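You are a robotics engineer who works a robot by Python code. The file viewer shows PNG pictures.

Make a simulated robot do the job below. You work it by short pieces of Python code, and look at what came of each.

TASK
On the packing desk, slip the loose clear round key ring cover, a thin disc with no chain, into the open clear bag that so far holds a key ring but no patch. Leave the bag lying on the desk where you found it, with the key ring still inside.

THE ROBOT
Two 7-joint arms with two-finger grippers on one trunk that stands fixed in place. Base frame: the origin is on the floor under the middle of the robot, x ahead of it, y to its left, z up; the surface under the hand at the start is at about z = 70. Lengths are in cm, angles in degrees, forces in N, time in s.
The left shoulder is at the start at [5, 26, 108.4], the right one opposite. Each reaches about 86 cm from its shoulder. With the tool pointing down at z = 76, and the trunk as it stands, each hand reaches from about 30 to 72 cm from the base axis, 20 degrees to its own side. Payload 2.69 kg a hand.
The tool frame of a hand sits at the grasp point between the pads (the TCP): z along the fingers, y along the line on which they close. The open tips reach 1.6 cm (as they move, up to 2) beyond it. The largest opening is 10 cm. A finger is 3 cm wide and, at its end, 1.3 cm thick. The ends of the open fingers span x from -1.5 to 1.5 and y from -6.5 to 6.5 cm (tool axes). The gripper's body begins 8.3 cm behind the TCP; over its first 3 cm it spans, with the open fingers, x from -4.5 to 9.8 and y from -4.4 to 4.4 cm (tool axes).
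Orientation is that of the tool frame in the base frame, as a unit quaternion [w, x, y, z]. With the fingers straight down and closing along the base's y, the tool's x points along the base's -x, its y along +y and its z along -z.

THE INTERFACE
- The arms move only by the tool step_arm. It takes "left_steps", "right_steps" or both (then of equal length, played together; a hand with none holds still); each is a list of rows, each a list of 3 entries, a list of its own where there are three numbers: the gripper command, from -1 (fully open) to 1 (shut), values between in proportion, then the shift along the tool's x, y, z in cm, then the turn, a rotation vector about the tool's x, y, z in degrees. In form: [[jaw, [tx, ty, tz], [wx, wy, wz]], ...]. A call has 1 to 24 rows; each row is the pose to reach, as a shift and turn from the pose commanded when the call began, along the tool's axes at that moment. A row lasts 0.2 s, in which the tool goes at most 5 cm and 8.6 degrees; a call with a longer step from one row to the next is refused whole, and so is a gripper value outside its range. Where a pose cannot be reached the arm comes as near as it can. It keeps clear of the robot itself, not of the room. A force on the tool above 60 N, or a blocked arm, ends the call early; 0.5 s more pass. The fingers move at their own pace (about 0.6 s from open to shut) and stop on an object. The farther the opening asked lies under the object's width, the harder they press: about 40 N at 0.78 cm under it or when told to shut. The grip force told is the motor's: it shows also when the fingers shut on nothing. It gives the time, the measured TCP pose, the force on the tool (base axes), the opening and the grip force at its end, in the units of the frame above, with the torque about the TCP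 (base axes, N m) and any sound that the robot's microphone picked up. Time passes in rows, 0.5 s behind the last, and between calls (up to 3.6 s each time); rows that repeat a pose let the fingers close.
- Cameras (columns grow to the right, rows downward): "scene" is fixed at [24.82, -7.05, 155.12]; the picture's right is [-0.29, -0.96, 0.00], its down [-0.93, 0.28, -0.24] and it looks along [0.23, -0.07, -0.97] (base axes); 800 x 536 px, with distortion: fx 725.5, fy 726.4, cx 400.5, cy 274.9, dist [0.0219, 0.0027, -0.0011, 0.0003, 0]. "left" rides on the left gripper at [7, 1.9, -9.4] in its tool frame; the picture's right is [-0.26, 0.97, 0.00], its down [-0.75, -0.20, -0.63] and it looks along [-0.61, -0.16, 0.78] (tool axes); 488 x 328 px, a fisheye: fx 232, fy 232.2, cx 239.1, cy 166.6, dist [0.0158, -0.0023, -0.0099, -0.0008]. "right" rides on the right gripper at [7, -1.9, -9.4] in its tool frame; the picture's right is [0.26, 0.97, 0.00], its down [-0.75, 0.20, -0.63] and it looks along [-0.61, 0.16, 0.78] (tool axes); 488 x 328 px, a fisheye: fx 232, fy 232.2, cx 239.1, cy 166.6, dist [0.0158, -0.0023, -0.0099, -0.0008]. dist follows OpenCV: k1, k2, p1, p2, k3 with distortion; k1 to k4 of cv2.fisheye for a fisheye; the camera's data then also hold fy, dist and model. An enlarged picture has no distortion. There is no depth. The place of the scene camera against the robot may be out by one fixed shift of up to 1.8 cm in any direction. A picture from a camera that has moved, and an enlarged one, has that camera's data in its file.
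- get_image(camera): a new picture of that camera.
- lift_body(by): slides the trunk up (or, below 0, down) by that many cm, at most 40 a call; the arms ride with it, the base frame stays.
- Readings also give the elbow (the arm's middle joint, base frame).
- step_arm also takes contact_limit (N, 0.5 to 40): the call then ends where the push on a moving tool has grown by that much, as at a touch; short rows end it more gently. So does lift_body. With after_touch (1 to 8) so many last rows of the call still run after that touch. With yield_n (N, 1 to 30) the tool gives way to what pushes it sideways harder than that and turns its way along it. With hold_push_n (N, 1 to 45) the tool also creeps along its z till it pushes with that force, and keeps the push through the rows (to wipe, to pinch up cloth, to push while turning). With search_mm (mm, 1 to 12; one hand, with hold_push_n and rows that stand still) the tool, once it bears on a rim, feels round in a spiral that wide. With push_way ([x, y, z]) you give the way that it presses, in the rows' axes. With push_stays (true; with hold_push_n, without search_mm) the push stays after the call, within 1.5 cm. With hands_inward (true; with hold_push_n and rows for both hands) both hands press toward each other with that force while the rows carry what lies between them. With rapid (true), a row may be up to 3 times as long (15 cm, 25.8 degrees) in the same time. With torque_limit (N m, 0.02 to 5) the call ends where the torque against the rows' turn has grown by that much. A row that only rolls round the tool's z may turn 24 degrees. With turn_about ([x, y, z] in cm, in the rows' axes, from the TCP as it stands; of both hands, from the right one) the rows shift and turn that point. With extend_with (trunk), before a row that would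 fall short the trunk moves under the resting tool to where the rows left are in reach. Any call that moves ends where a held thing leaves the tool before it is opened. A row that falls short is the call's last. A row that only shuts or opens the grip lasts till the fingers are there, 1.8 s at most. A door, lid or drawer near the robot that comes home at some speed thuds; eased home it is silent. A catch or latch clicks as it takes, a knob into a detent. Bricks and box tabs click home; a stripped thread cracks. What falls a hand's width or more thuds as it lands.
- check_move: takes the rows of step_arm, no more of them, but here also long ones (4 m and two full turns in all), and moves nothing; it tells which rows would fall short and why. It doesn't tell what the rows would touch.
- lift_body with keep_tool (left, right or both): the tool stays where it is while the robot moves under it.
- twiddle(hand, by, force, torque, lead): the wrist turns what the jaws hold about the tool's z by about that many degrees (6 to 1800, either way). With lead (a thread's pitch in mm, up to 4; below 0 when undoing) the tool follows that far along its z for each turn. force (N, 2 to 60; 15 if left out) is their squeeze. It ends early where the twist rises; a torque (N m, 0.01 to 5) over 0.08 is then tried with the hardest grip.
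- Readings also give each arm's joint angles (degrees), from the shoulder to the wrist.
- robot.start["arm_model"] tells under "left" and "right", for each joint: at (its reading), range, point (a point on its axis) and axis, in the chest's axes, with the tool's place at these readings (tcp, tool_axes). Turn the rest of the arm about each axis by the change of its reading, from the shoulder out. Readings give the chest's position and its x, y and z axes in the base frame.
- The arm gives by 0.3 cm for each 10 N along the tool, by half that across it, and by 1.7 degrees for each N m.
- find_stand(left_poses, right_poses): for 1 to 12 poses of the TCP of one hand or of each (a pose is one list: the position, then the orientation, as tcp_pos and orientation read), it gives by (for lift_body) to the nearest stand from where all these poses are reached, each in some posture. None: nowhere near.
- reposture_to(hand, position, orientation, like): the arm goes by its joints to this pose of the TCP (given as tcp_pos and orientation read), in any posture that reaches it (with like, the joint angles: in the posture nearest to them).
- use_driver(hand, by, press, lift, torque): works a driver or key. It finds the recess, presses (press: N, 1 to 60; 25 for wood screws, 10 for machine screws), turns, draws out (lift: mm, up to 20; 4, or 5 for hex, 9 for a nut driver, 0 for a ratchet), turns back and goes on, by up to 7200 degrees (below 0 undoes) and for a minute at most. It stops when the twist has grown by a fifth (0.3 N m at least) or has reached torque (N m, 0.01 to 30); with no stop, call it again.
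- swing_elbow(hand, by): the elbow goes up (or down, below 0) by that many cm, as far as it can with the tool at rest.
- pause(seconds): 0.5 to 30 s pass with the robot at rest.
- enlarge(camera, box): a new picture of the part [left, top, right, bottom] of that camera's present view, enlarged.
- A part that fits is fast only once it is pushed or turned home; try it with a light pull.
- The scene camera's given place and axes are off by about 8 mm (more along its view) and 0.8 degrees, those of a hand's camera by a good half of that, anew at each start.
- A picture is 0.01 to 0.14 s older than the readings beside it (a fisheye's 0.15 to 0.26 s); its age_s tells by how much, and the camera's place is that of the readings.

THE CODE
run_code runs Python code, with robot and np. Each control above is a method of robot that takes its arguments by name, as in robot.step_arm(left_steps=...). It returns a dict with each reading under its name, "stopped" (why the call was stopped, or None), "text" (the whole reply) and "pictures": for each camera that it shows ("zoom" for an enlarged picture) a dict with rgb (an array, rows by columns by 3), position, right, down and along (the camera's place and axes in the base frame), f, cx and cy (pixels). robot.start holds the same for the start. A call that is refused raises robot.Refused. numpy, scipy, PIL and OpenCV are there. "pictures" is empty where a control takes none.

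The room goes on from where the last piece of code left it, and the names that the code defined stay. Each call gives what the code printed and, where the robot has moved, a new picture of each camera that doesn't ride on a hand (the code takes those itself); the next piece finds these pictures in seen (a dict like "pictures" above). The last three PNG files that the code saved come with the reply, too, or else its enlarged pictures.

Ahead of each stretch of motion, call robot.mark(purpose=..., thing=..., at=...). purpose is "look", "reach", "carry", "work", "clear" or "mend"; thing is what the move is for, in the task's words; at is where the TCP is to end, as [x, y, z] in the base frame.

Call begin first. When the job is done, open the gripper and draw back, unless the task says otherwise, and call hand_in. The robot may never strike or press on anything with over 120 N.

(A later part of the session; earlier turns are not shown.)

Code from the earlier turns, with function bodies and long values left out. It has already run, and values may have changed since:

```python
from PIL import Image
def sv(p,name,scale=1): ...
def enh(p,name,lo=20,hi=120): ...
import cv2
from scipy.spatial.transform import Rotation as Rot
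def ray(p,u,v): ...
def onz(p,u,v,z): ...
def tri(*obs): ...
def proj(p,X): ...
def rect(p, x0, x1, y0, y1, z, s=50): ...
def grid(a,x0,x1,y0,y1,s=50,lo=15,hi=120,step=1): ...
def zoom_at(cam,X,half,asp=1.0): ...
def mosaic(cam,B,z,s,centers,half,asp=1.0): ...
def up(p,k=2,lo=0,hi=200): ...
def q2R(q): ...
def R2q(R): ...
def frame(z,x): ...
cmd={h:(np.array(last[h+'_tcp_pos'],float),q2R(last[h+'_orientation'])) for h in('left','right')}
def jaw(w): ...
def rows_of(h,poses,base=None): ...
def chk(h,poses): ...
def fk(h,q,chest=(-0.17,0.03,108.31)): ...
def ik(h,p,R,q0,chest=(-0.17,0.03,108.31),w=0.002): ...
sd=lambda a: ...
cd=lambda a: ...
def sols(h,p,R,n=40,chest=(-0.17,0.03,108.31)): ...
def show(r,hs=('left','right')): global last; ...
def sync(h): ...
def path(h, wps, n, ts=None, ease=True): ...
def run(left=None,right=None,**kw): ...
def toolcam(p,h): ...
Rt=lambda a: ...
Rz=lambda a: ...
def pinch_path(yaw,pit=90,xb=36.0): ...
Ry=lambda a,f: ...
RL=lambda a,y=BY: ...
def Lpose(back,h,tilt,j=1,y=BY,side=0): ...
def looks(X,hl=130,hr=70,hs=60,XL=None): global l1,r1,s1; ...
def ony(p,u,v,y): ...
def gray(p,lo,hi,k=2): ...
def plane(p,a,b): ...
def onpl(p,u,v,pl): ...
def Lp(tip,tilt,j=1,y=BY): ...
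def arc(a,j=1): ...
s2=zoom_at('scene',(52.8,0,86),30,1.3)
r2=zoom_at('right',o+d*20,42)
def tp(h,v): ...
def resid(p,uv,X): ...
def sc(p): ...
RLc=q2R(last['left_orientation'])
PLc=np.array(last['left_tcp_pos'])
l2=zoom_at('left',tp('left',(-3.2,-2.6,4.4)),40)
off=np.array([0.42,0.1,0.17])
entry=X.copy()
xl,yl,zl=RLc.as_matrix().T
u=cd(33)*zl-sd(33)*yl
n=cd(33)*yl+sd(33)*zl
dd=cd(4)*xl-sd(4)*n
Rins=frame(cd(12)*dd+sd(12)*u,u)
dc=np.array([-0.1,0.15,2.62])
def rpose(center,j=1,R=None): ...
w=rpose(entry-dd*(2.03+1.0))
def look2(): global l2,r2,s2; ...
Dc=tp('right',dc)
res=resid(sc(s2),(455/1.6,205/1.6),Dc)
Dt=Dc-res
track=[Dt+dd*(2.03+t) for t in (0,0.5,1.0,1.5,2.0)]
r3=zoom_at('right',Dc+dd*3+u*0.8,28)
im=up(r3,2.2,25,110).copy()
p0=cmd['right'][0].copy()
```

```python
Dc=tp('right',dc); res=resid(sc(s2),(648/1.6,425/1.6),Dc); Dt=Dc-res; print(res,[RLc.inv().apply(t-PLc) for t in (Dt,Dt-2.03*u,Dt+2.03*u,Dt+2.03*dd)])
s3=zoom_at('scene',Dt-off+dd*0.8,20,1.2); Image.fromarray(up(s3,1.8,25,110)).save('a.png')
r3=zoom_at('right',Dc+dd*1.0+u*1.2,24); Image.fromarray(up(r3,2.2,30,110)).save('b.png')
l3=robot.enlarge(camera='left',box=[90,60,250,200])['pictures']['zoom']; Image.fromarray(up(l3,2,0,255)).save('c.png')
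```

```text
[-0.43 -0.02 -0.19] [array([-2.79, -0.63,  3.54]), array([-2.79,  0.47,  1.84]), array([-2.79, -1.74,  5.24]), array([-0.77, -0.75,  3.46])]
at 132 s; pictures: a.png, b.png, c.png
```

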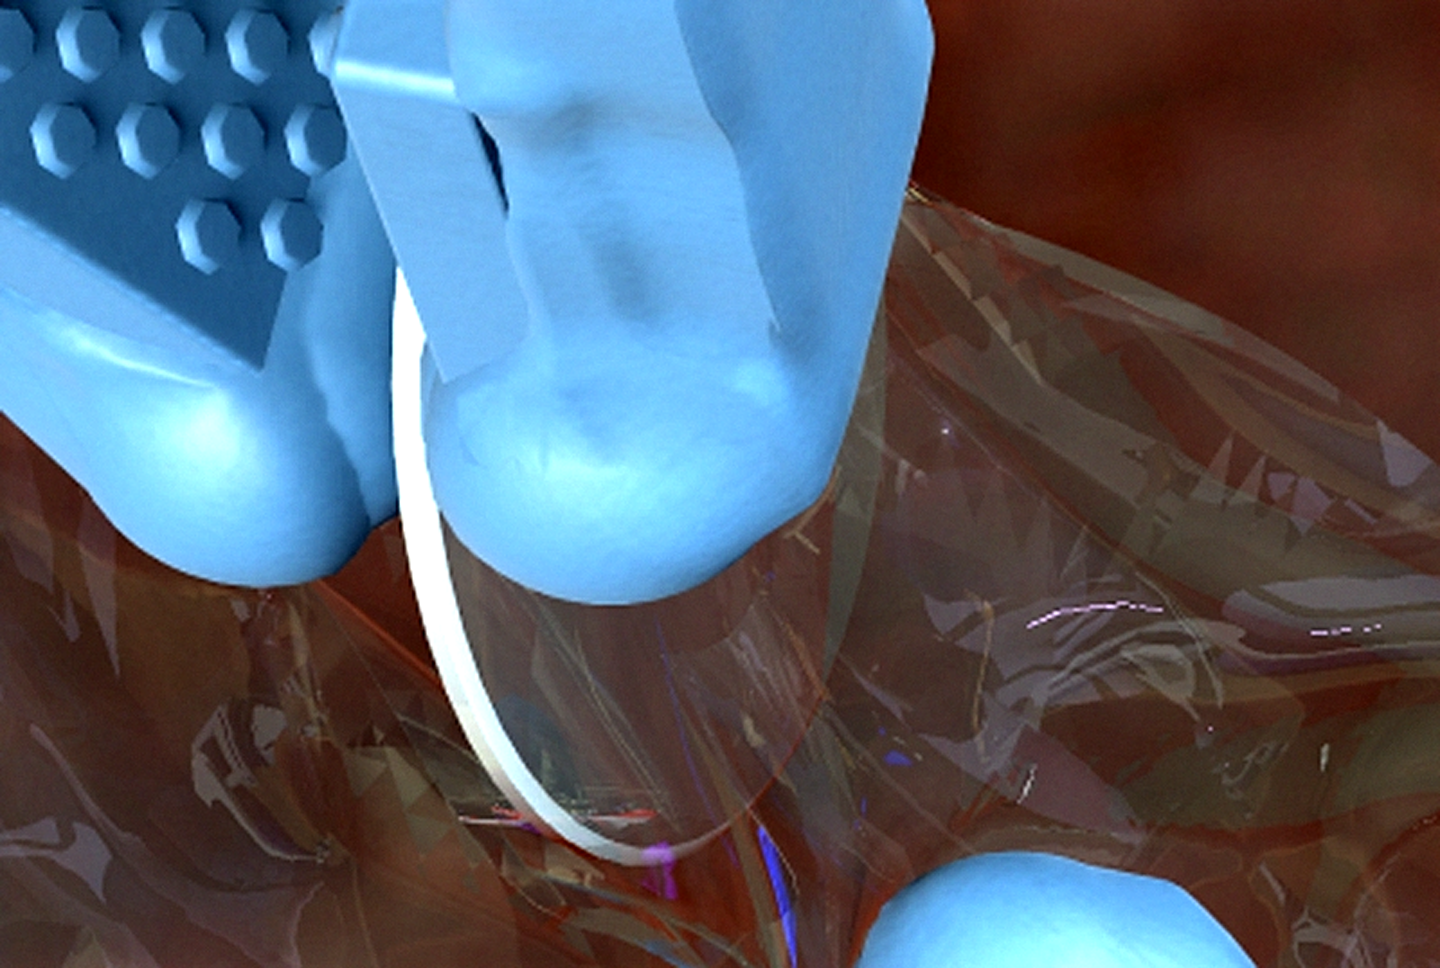

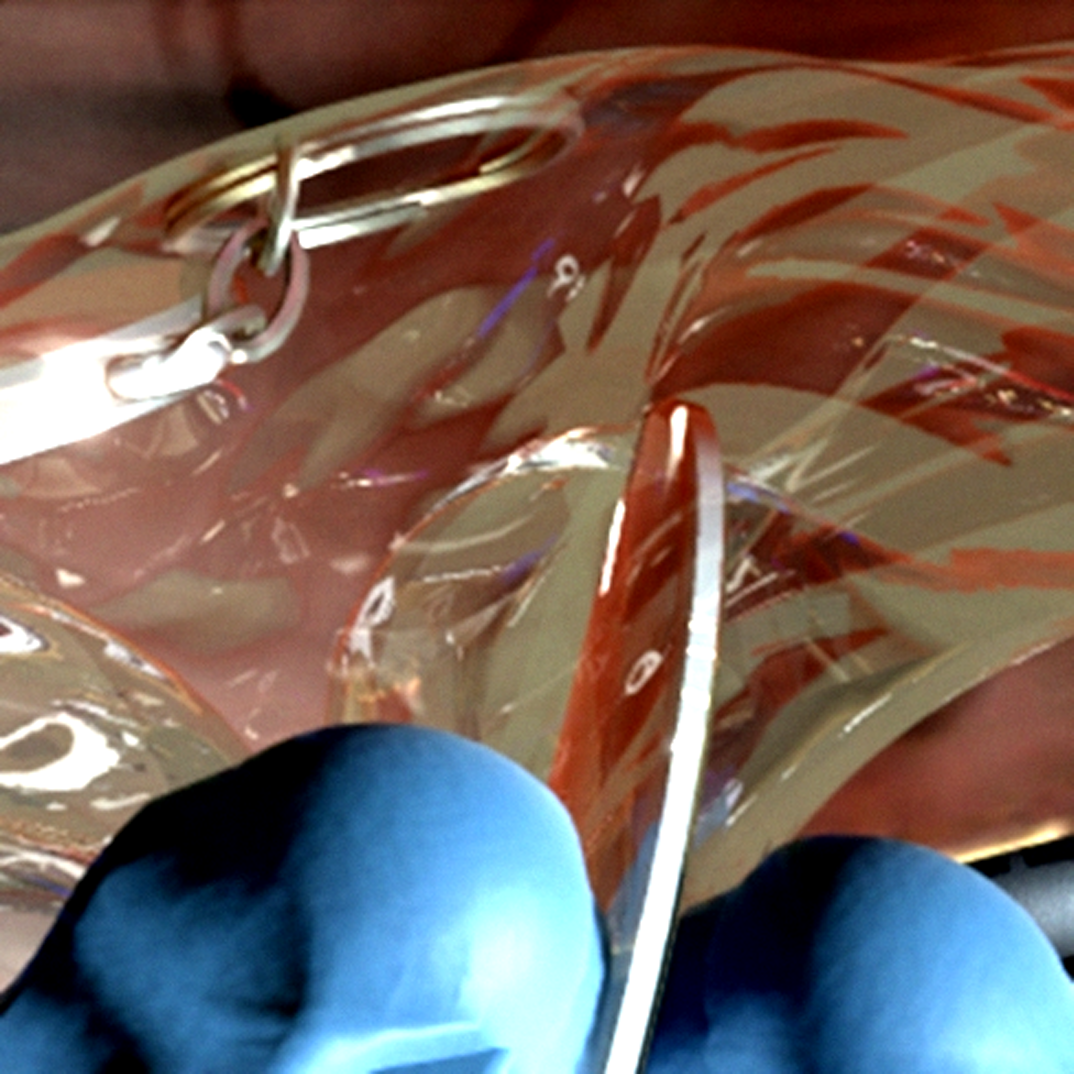

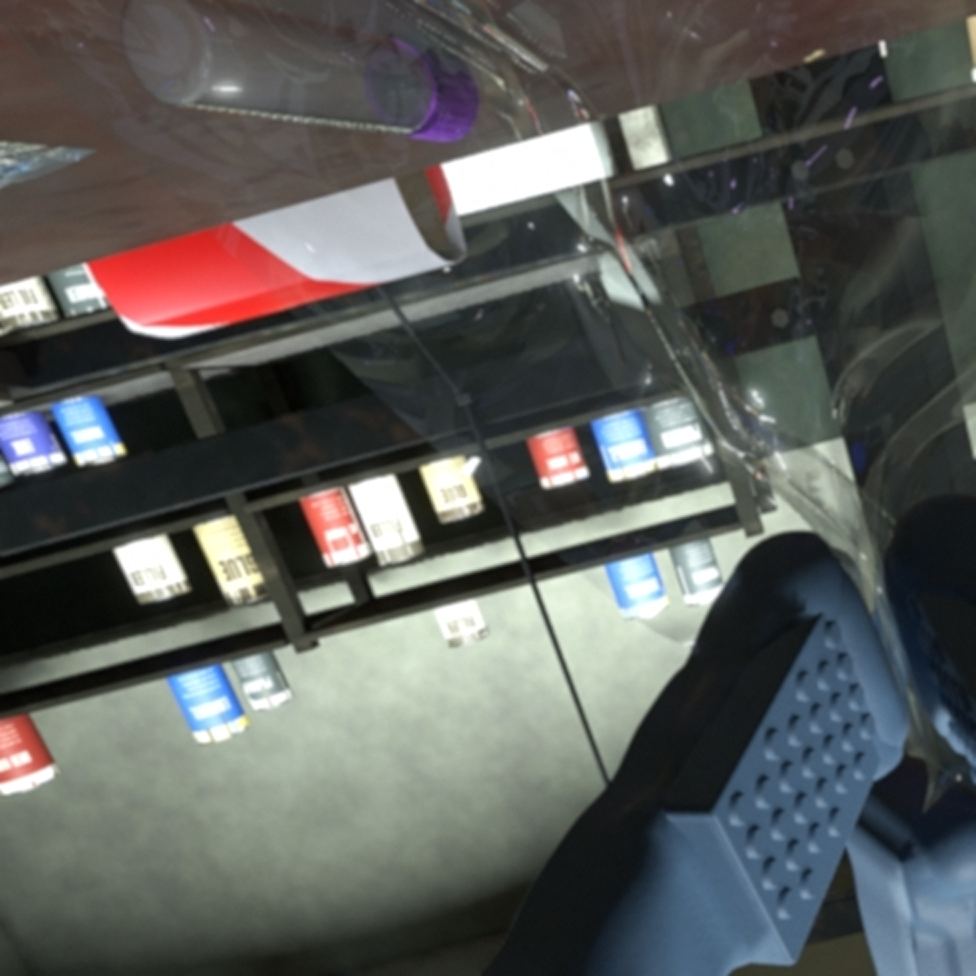

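```python
p1=cmd['right'][0].copy()
r=run(right=path('right',[(p1-yl*0.6-dd*0.15,Rins,1),(p1-yl*0.85+dd*0.3,Rins,1)],7))
def look3():
    global s3,r3,l3,Dt,Dc
    Dc=tp('right',dc); Dt=Dc-res; print([RLc.inv().apply(t-PLc) for t in (Dt,Dt-2.03*u,Dt+2.03*u,Dt+2.03*dd)])
    s3=zoom_at('scene',Dt-off+dd*0.8,26,1.2); Image.fromarray(up(s3,1.8,25,110)).save('a.png')
    r3=zoom_at('right',Dc+dd*1.0+u*1.2,34); Image.fromarray(up(r3,2.2,30,110)).save('b.png')
    l3=robot.enlarge(camera='left',box=[150,80,290,220])['pictures']['zoom']; Image.fromarray(up(l3,2,0,220)).save('c.png')
look3()
```

```text
t 133.2 stopped None
right [54.53, 0.32, 88.52] z [-0.16 -0.19 -0.97] F [0.3, -0.6, 0.4] w 0.14 g 35.8 q [93.9, -6.3, -98.0, 48.6, 99.5, -100.8, -101.2]
["right joints allow a turn about the tool's z of: [280.0, -70.0]", 'chest position: [0.08, -0.04, 108.42]']
[array([-2.46, -1.51,  3.54]), array([-2.46, -0.41,  1.84]), array([-2.46, -2.62,  5.24]), array([-0.44, -1.63,  3.46])]
at 137 s; pictures: scene, a.png, b.png, c.png
```

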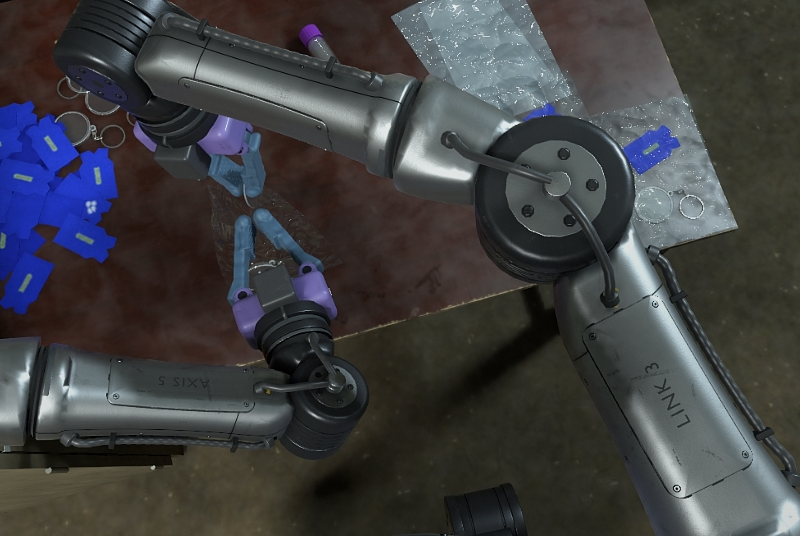

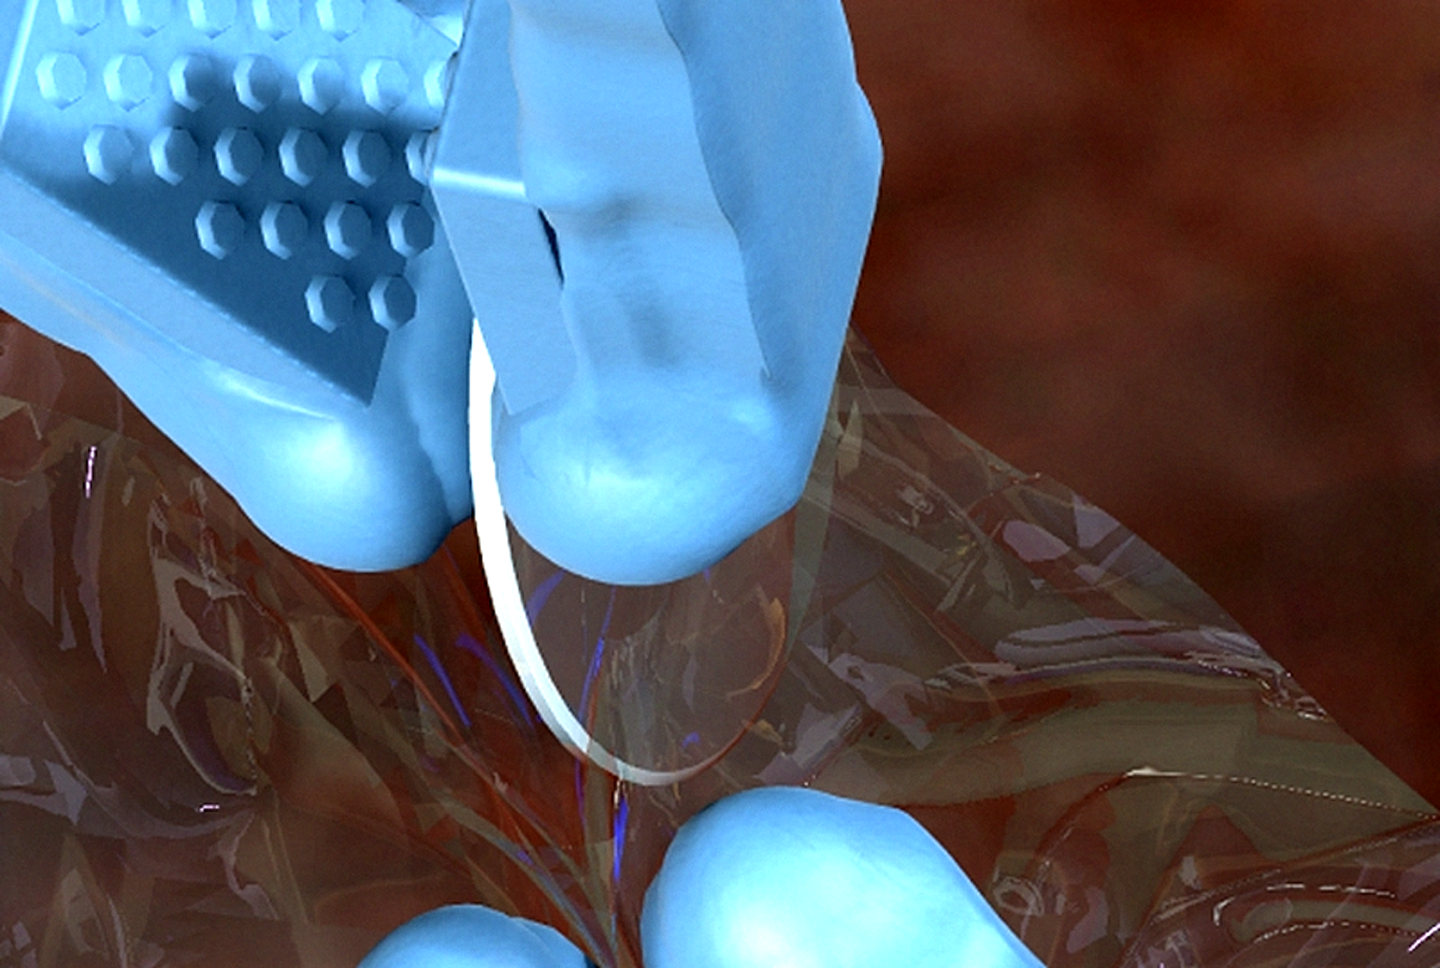

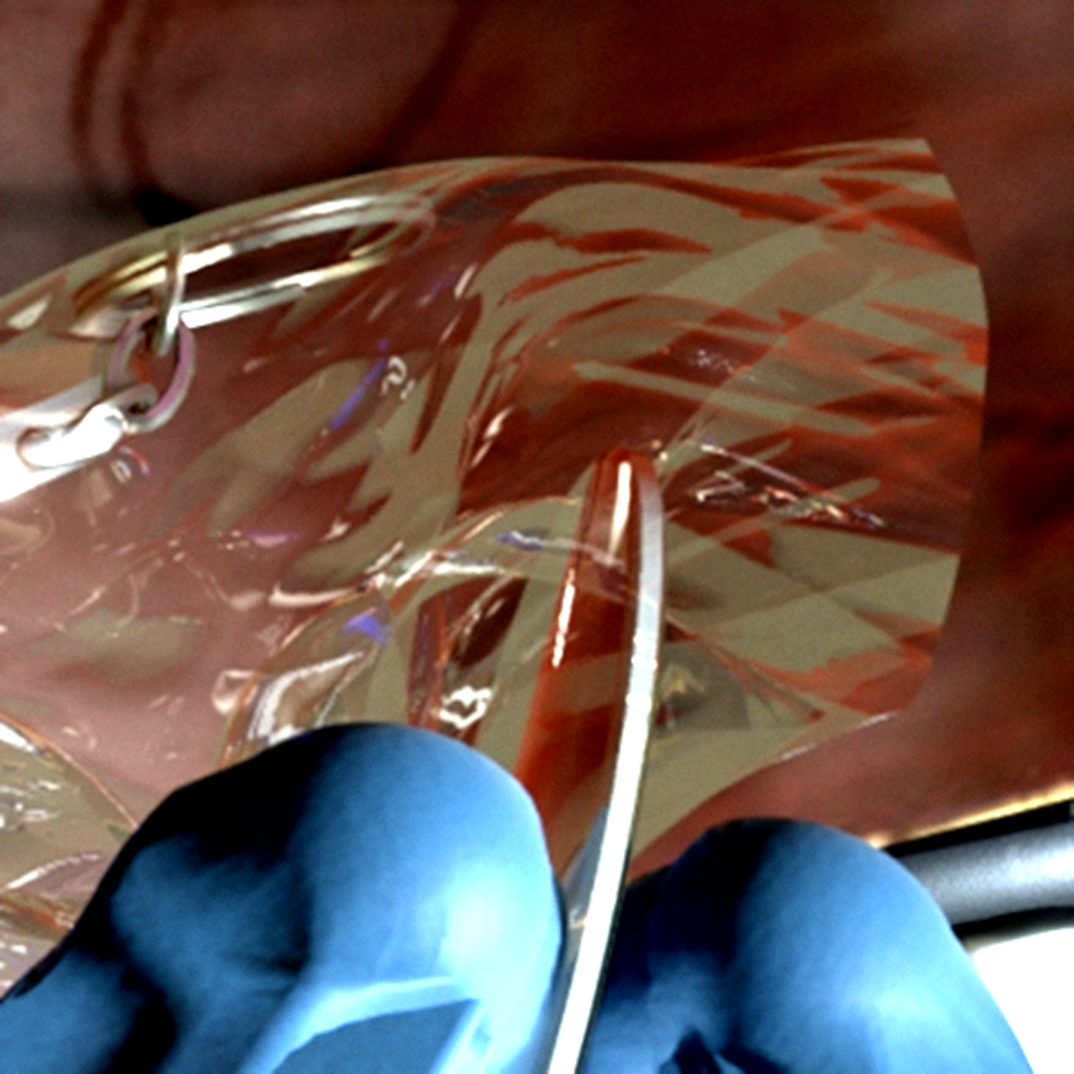

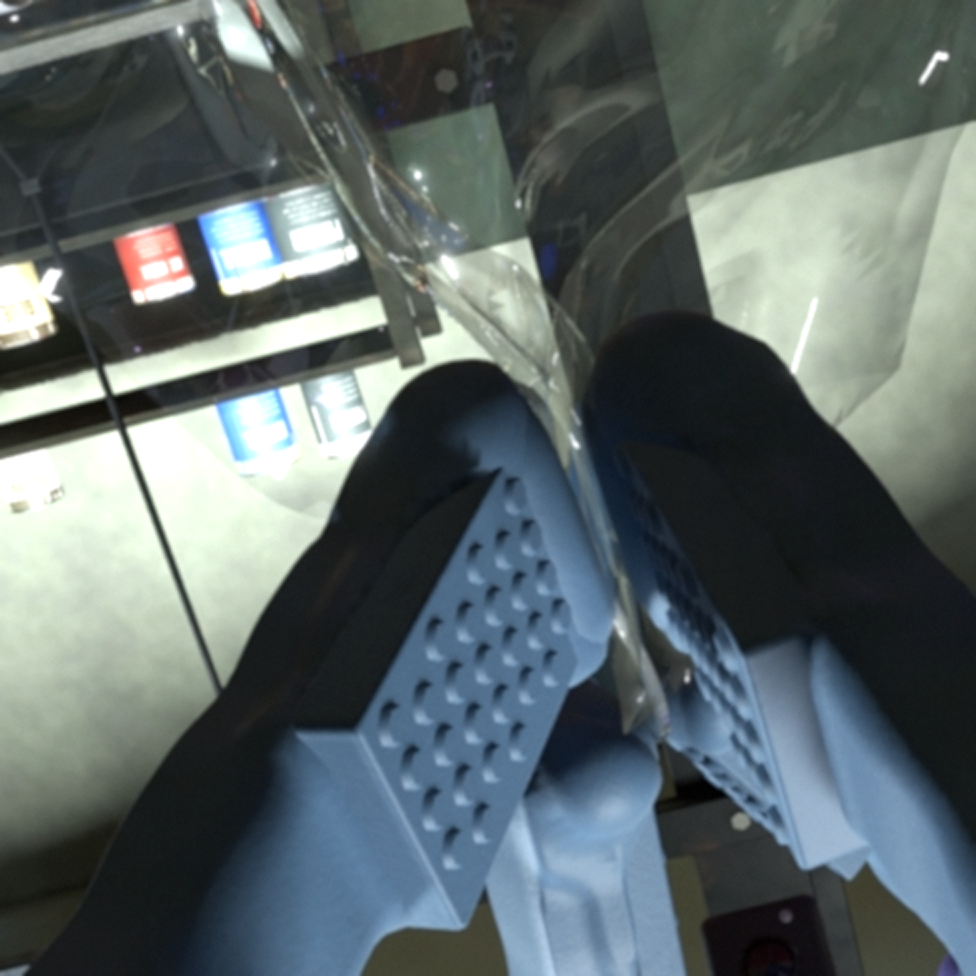

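```python
o,d=ray(r3,620/2.2,520/2.2); r4=zoom_at('right',o+d*13,14); Image.fromarray(up(r4,2.2,30,120)).save('a.png')
Image.fromarray(gray(r4,20,110,2.2)).save('b.png')
s4=zoom_at('scene',Dt-off+dd*3,50,1.3); Image.fromarray(up(s4,1.6,20,110)).save('c.png')
```

```text
at 144 s; pictures: a.png, b.png, c.png
```

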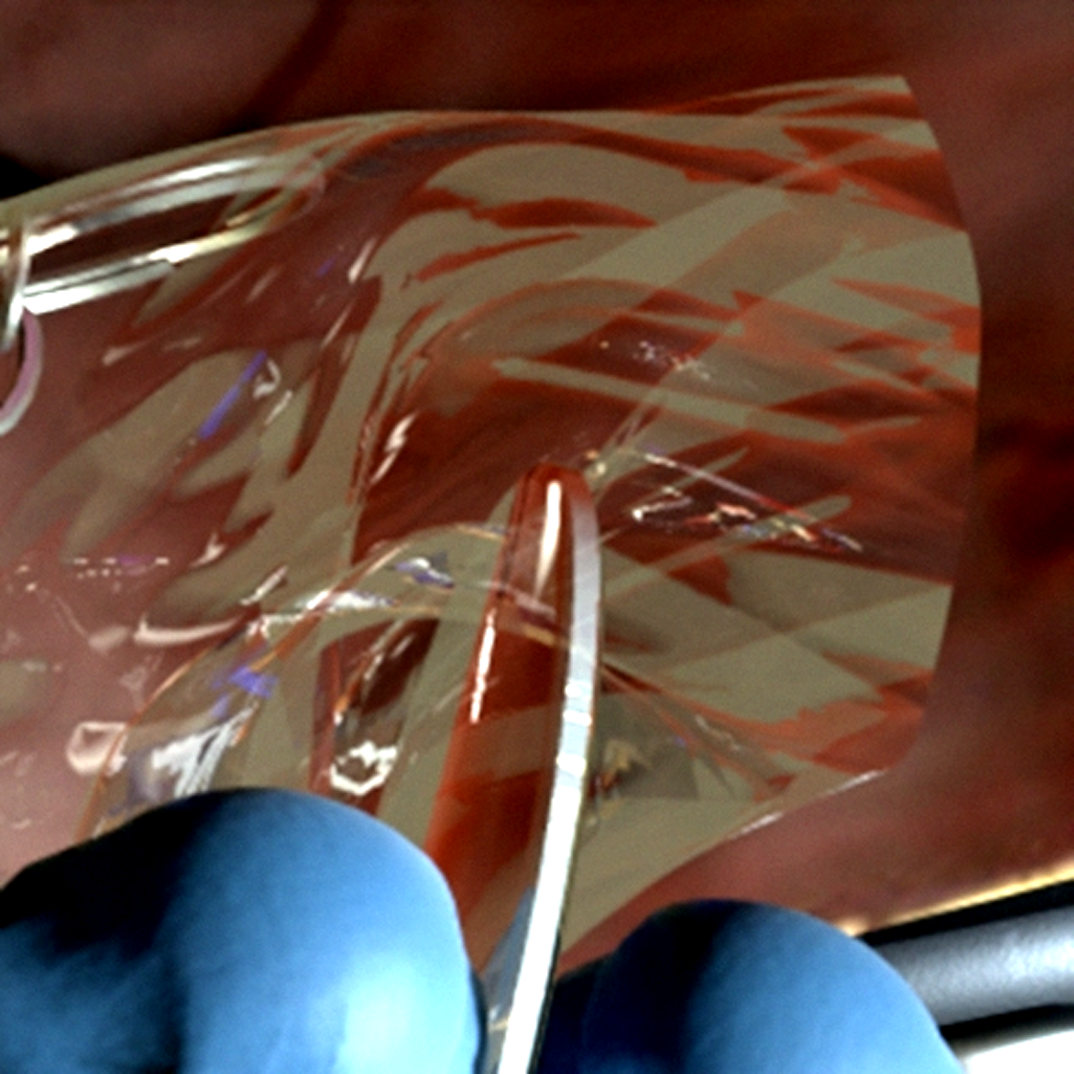

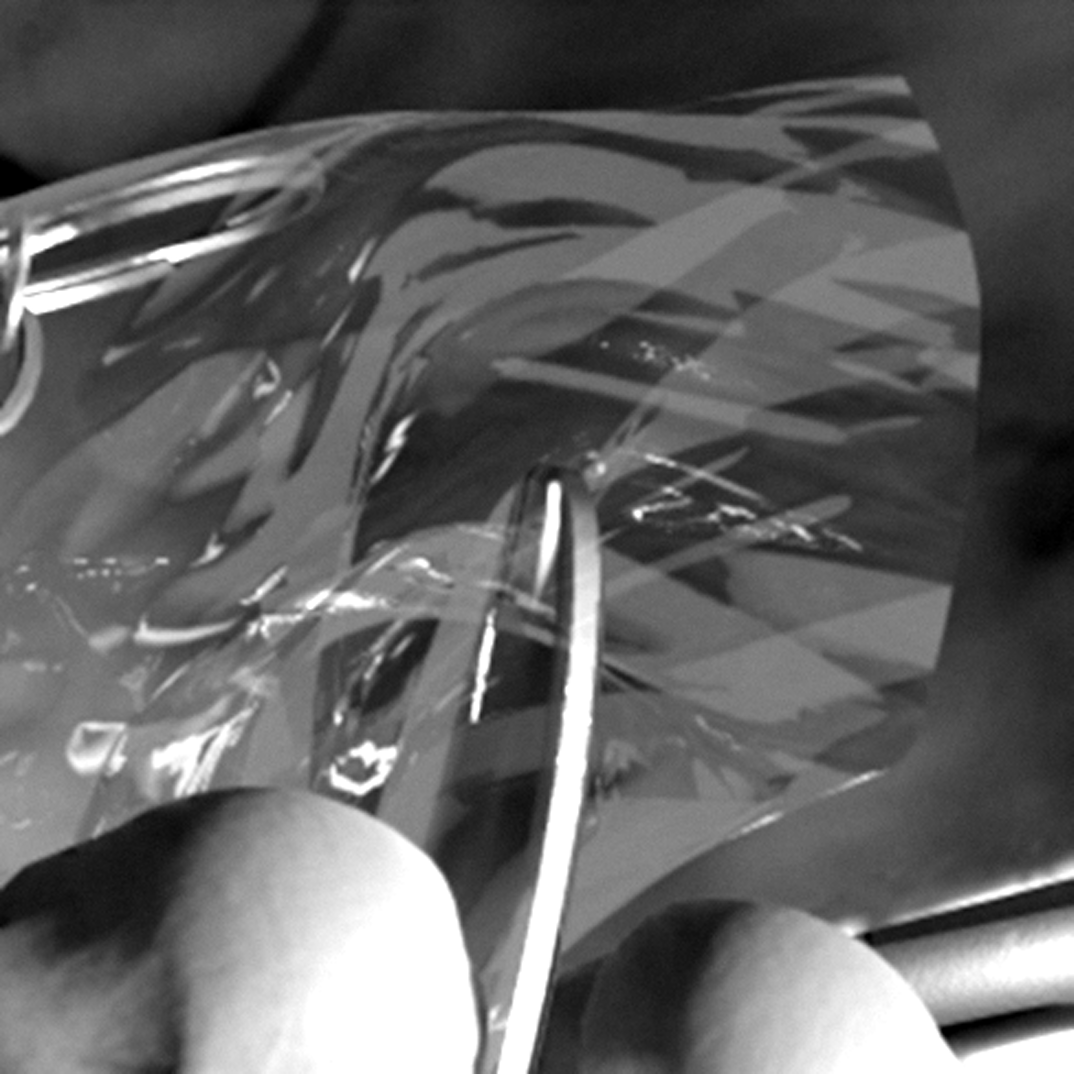

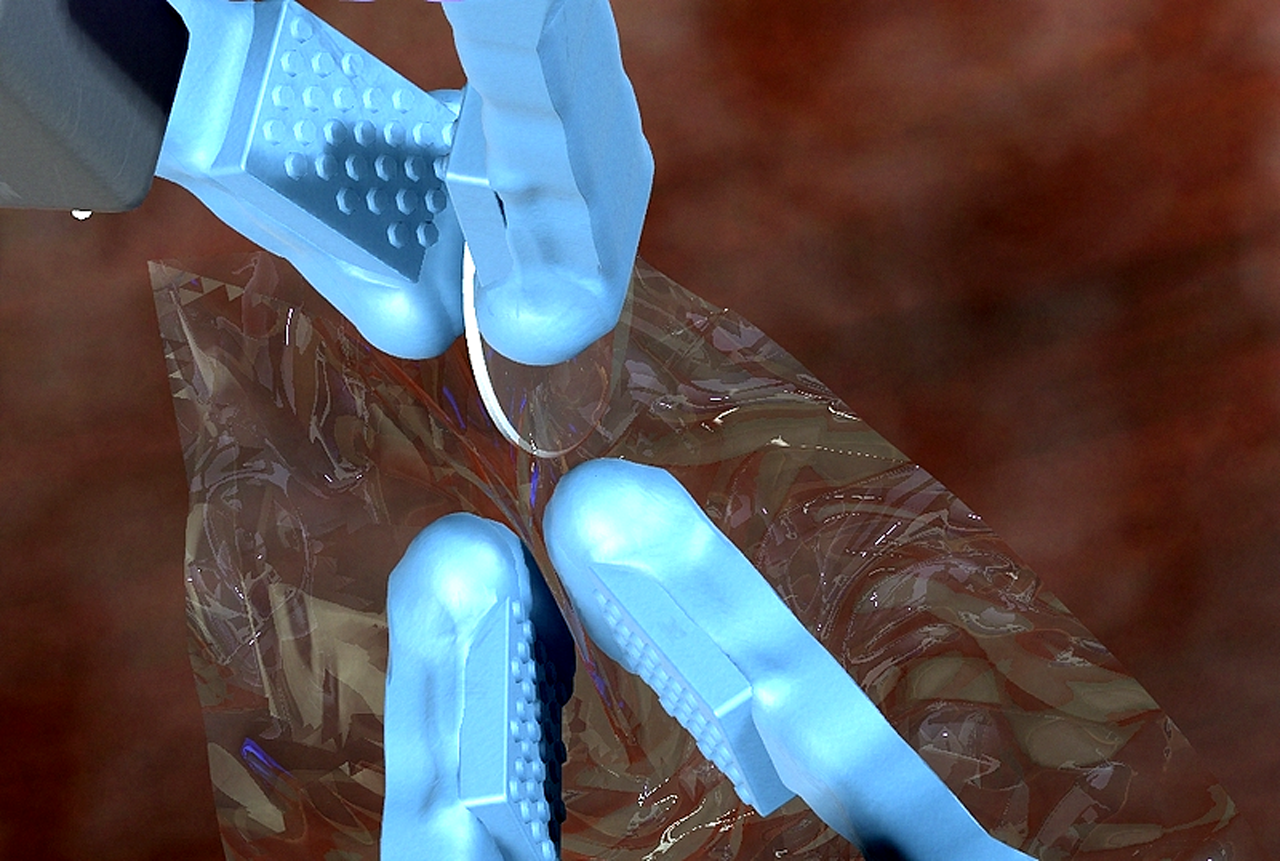

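```python
u2=cd(42)*zl-sd(42)*yl
axis=np.cross(u,u2); Rr=Rot.from_rotvec(axis/np.linalg.norm(axis)*np.radians(9)); Rins2=Rr*Rins
c0=cmd['right'][0]+Rins.apply(dc)
p2=c0+dd*0.9-yl*0.1-Rins2.apply(dc)
r=run(right=path('right',[(p2,Rins2,1)],6))
look3()
s4=zoom_at('scene',Dt-off+dd*3,50,1.3); Image.fromarray(up(s4,1.6,20,110)).save('c.png')
```

```text
t 149.3 stopped None
right [54.23, 0.2, 87.73] z [-0.19 -0.22 -0.96] F [0.7, 0.0, -0.2] w 0.14 g 35.8 q [93.3, -7.7, -100.1, 46.2, 100.6, -101.6, -93.8]
["right joints allow a turn about the tool's z of: [270.0, -70.0]", 'chest position: [0.05, -0.06, 108.54]']
[array([-1.62, -1.64,  3.41]), array([-1.62, -0.53,  1.71]), array([-1.62, -2.74,  5.11]), array([ 0.41, -1.76,  3.34])]
at 155 s; pictures: scene, a.png, b.png, c.png
```

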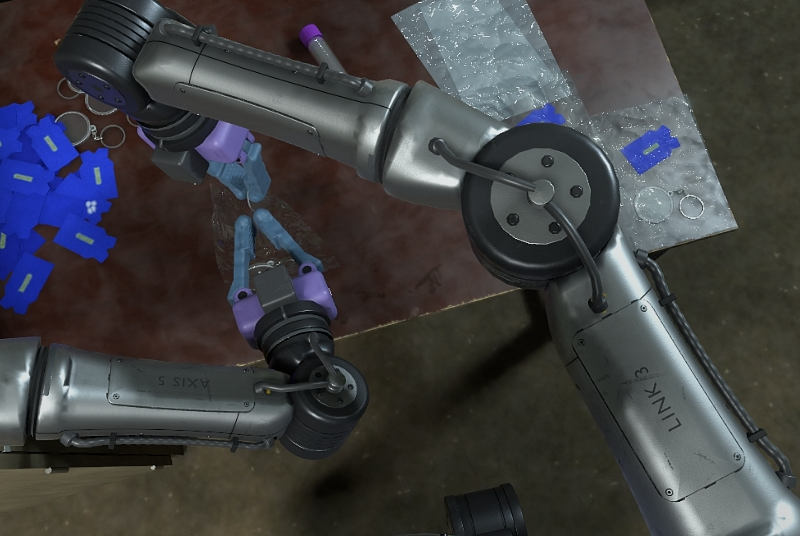

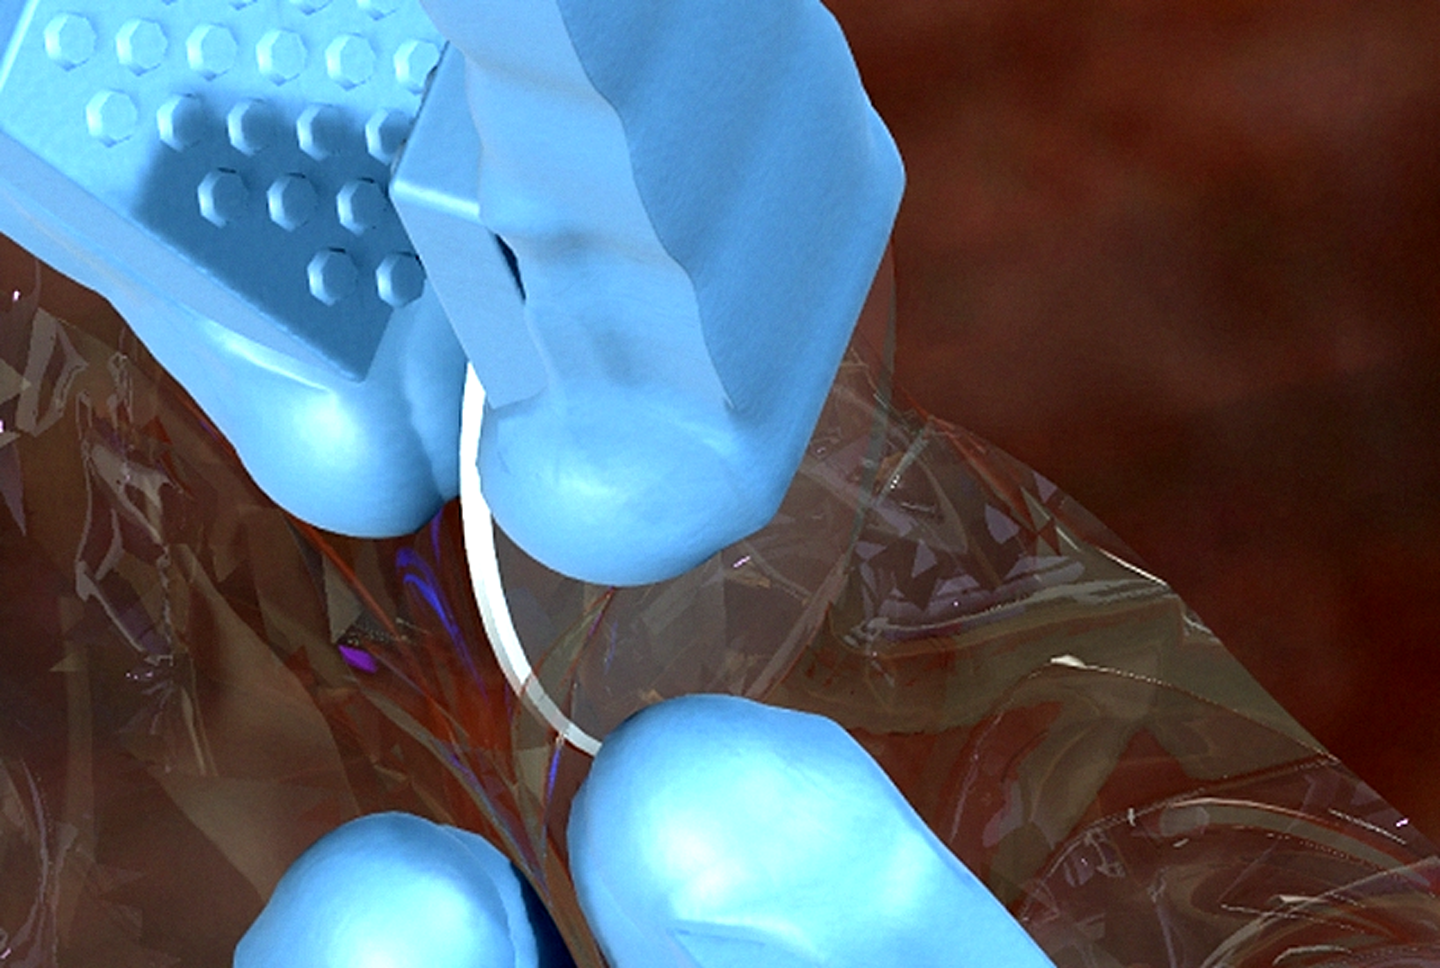

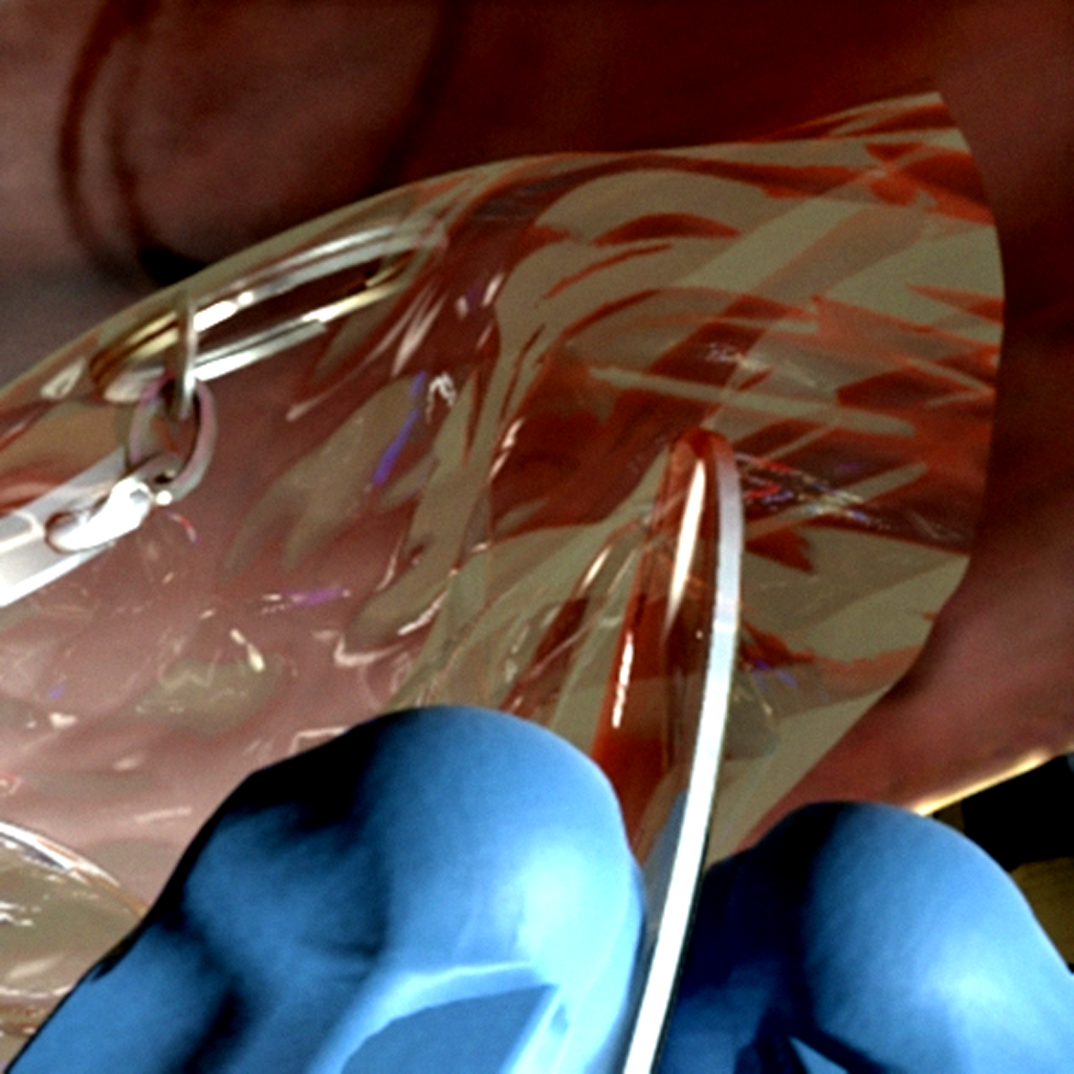

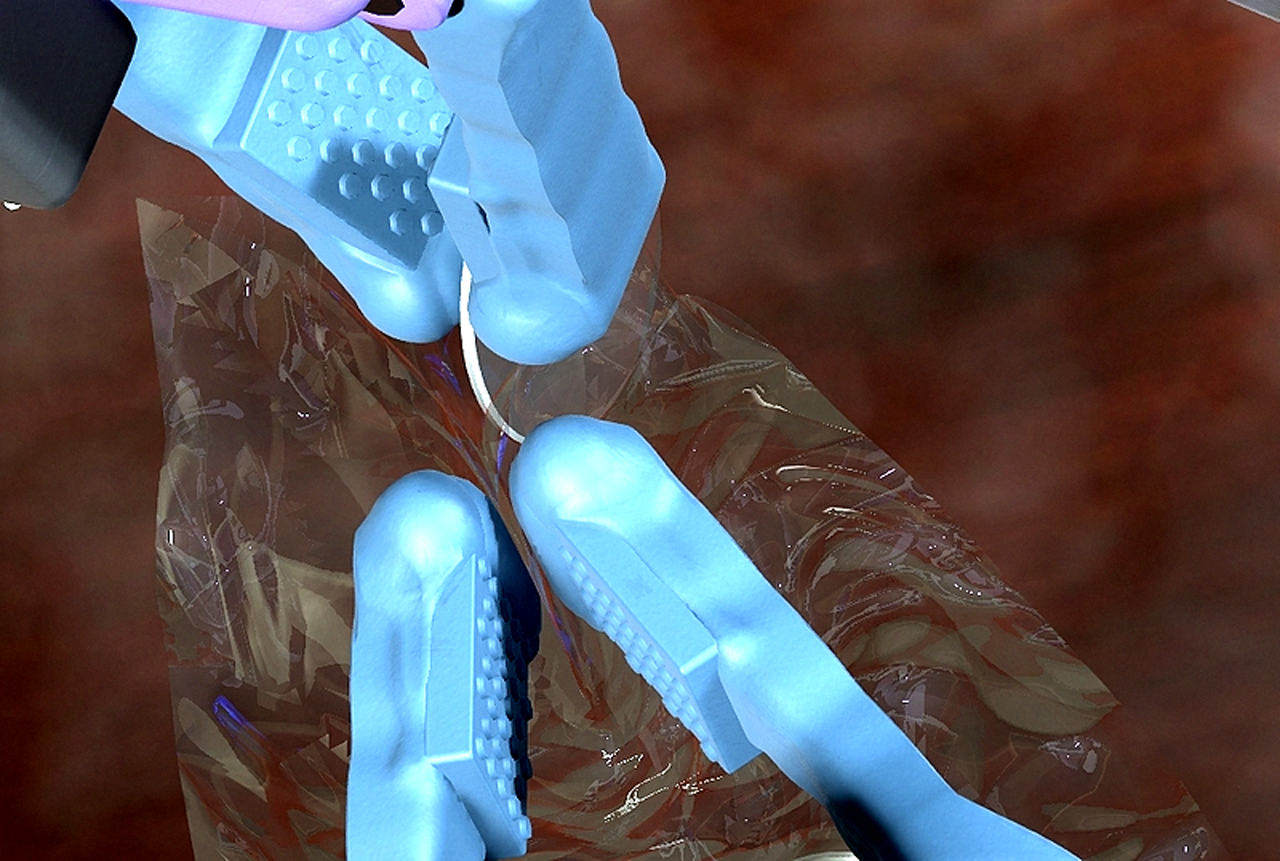

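```python
Dc=tp('right',dc); Dt=Dc-res
dd2=Rr.apply(dd)
s3=zoom_at('scene',Dt-off+dd*0.8+u2*1.2,16,1.2); im=up(s3,1.8,22,85).copy()
for a in range(-180,181,30):
    q=(proj(sc(s3),Dt+2.03*(cd(a)*dd2+sd(a)*u2))[0]*1.8).astype(int); cv2.circle(im,tuple(map(int,q)),3,(0,255,0),-1); cv2.putText(im,str(a),tuple(map(int,q+[5,0])),0,0.5,(0,255,0),1)
Image.fromarray(im).save('a.png')
r3=zoom_at('right',Dc+dd*1.0+u2*1.2,34); im=up(r3,2.2,30,110).copy()
for a in range(-30,181,30):
    q=(proj(r3,tp('right',(-0.1,0.4,2.62))+2.03*(cd(a)*dd2+sd(a)*u2))[0]*2.2).astype(int); cv2.circle(im,tuple(map(int,q)),3,(0,255,0),-1); cv2.putText(im,str(a),tuple(map(int,q+[5,0])),0,0.5,(0,255,0),1)
Image.fromarray(im).save('b.png')
l3=robot.enlarge(camera='left',box=[140,90,230,180])['pictures']['zoom']; Image.fromarray(up(l3,2,0,255)).save('c.png')
```

```text
at 163 s; pictures: a.png, b.png, c.png
```

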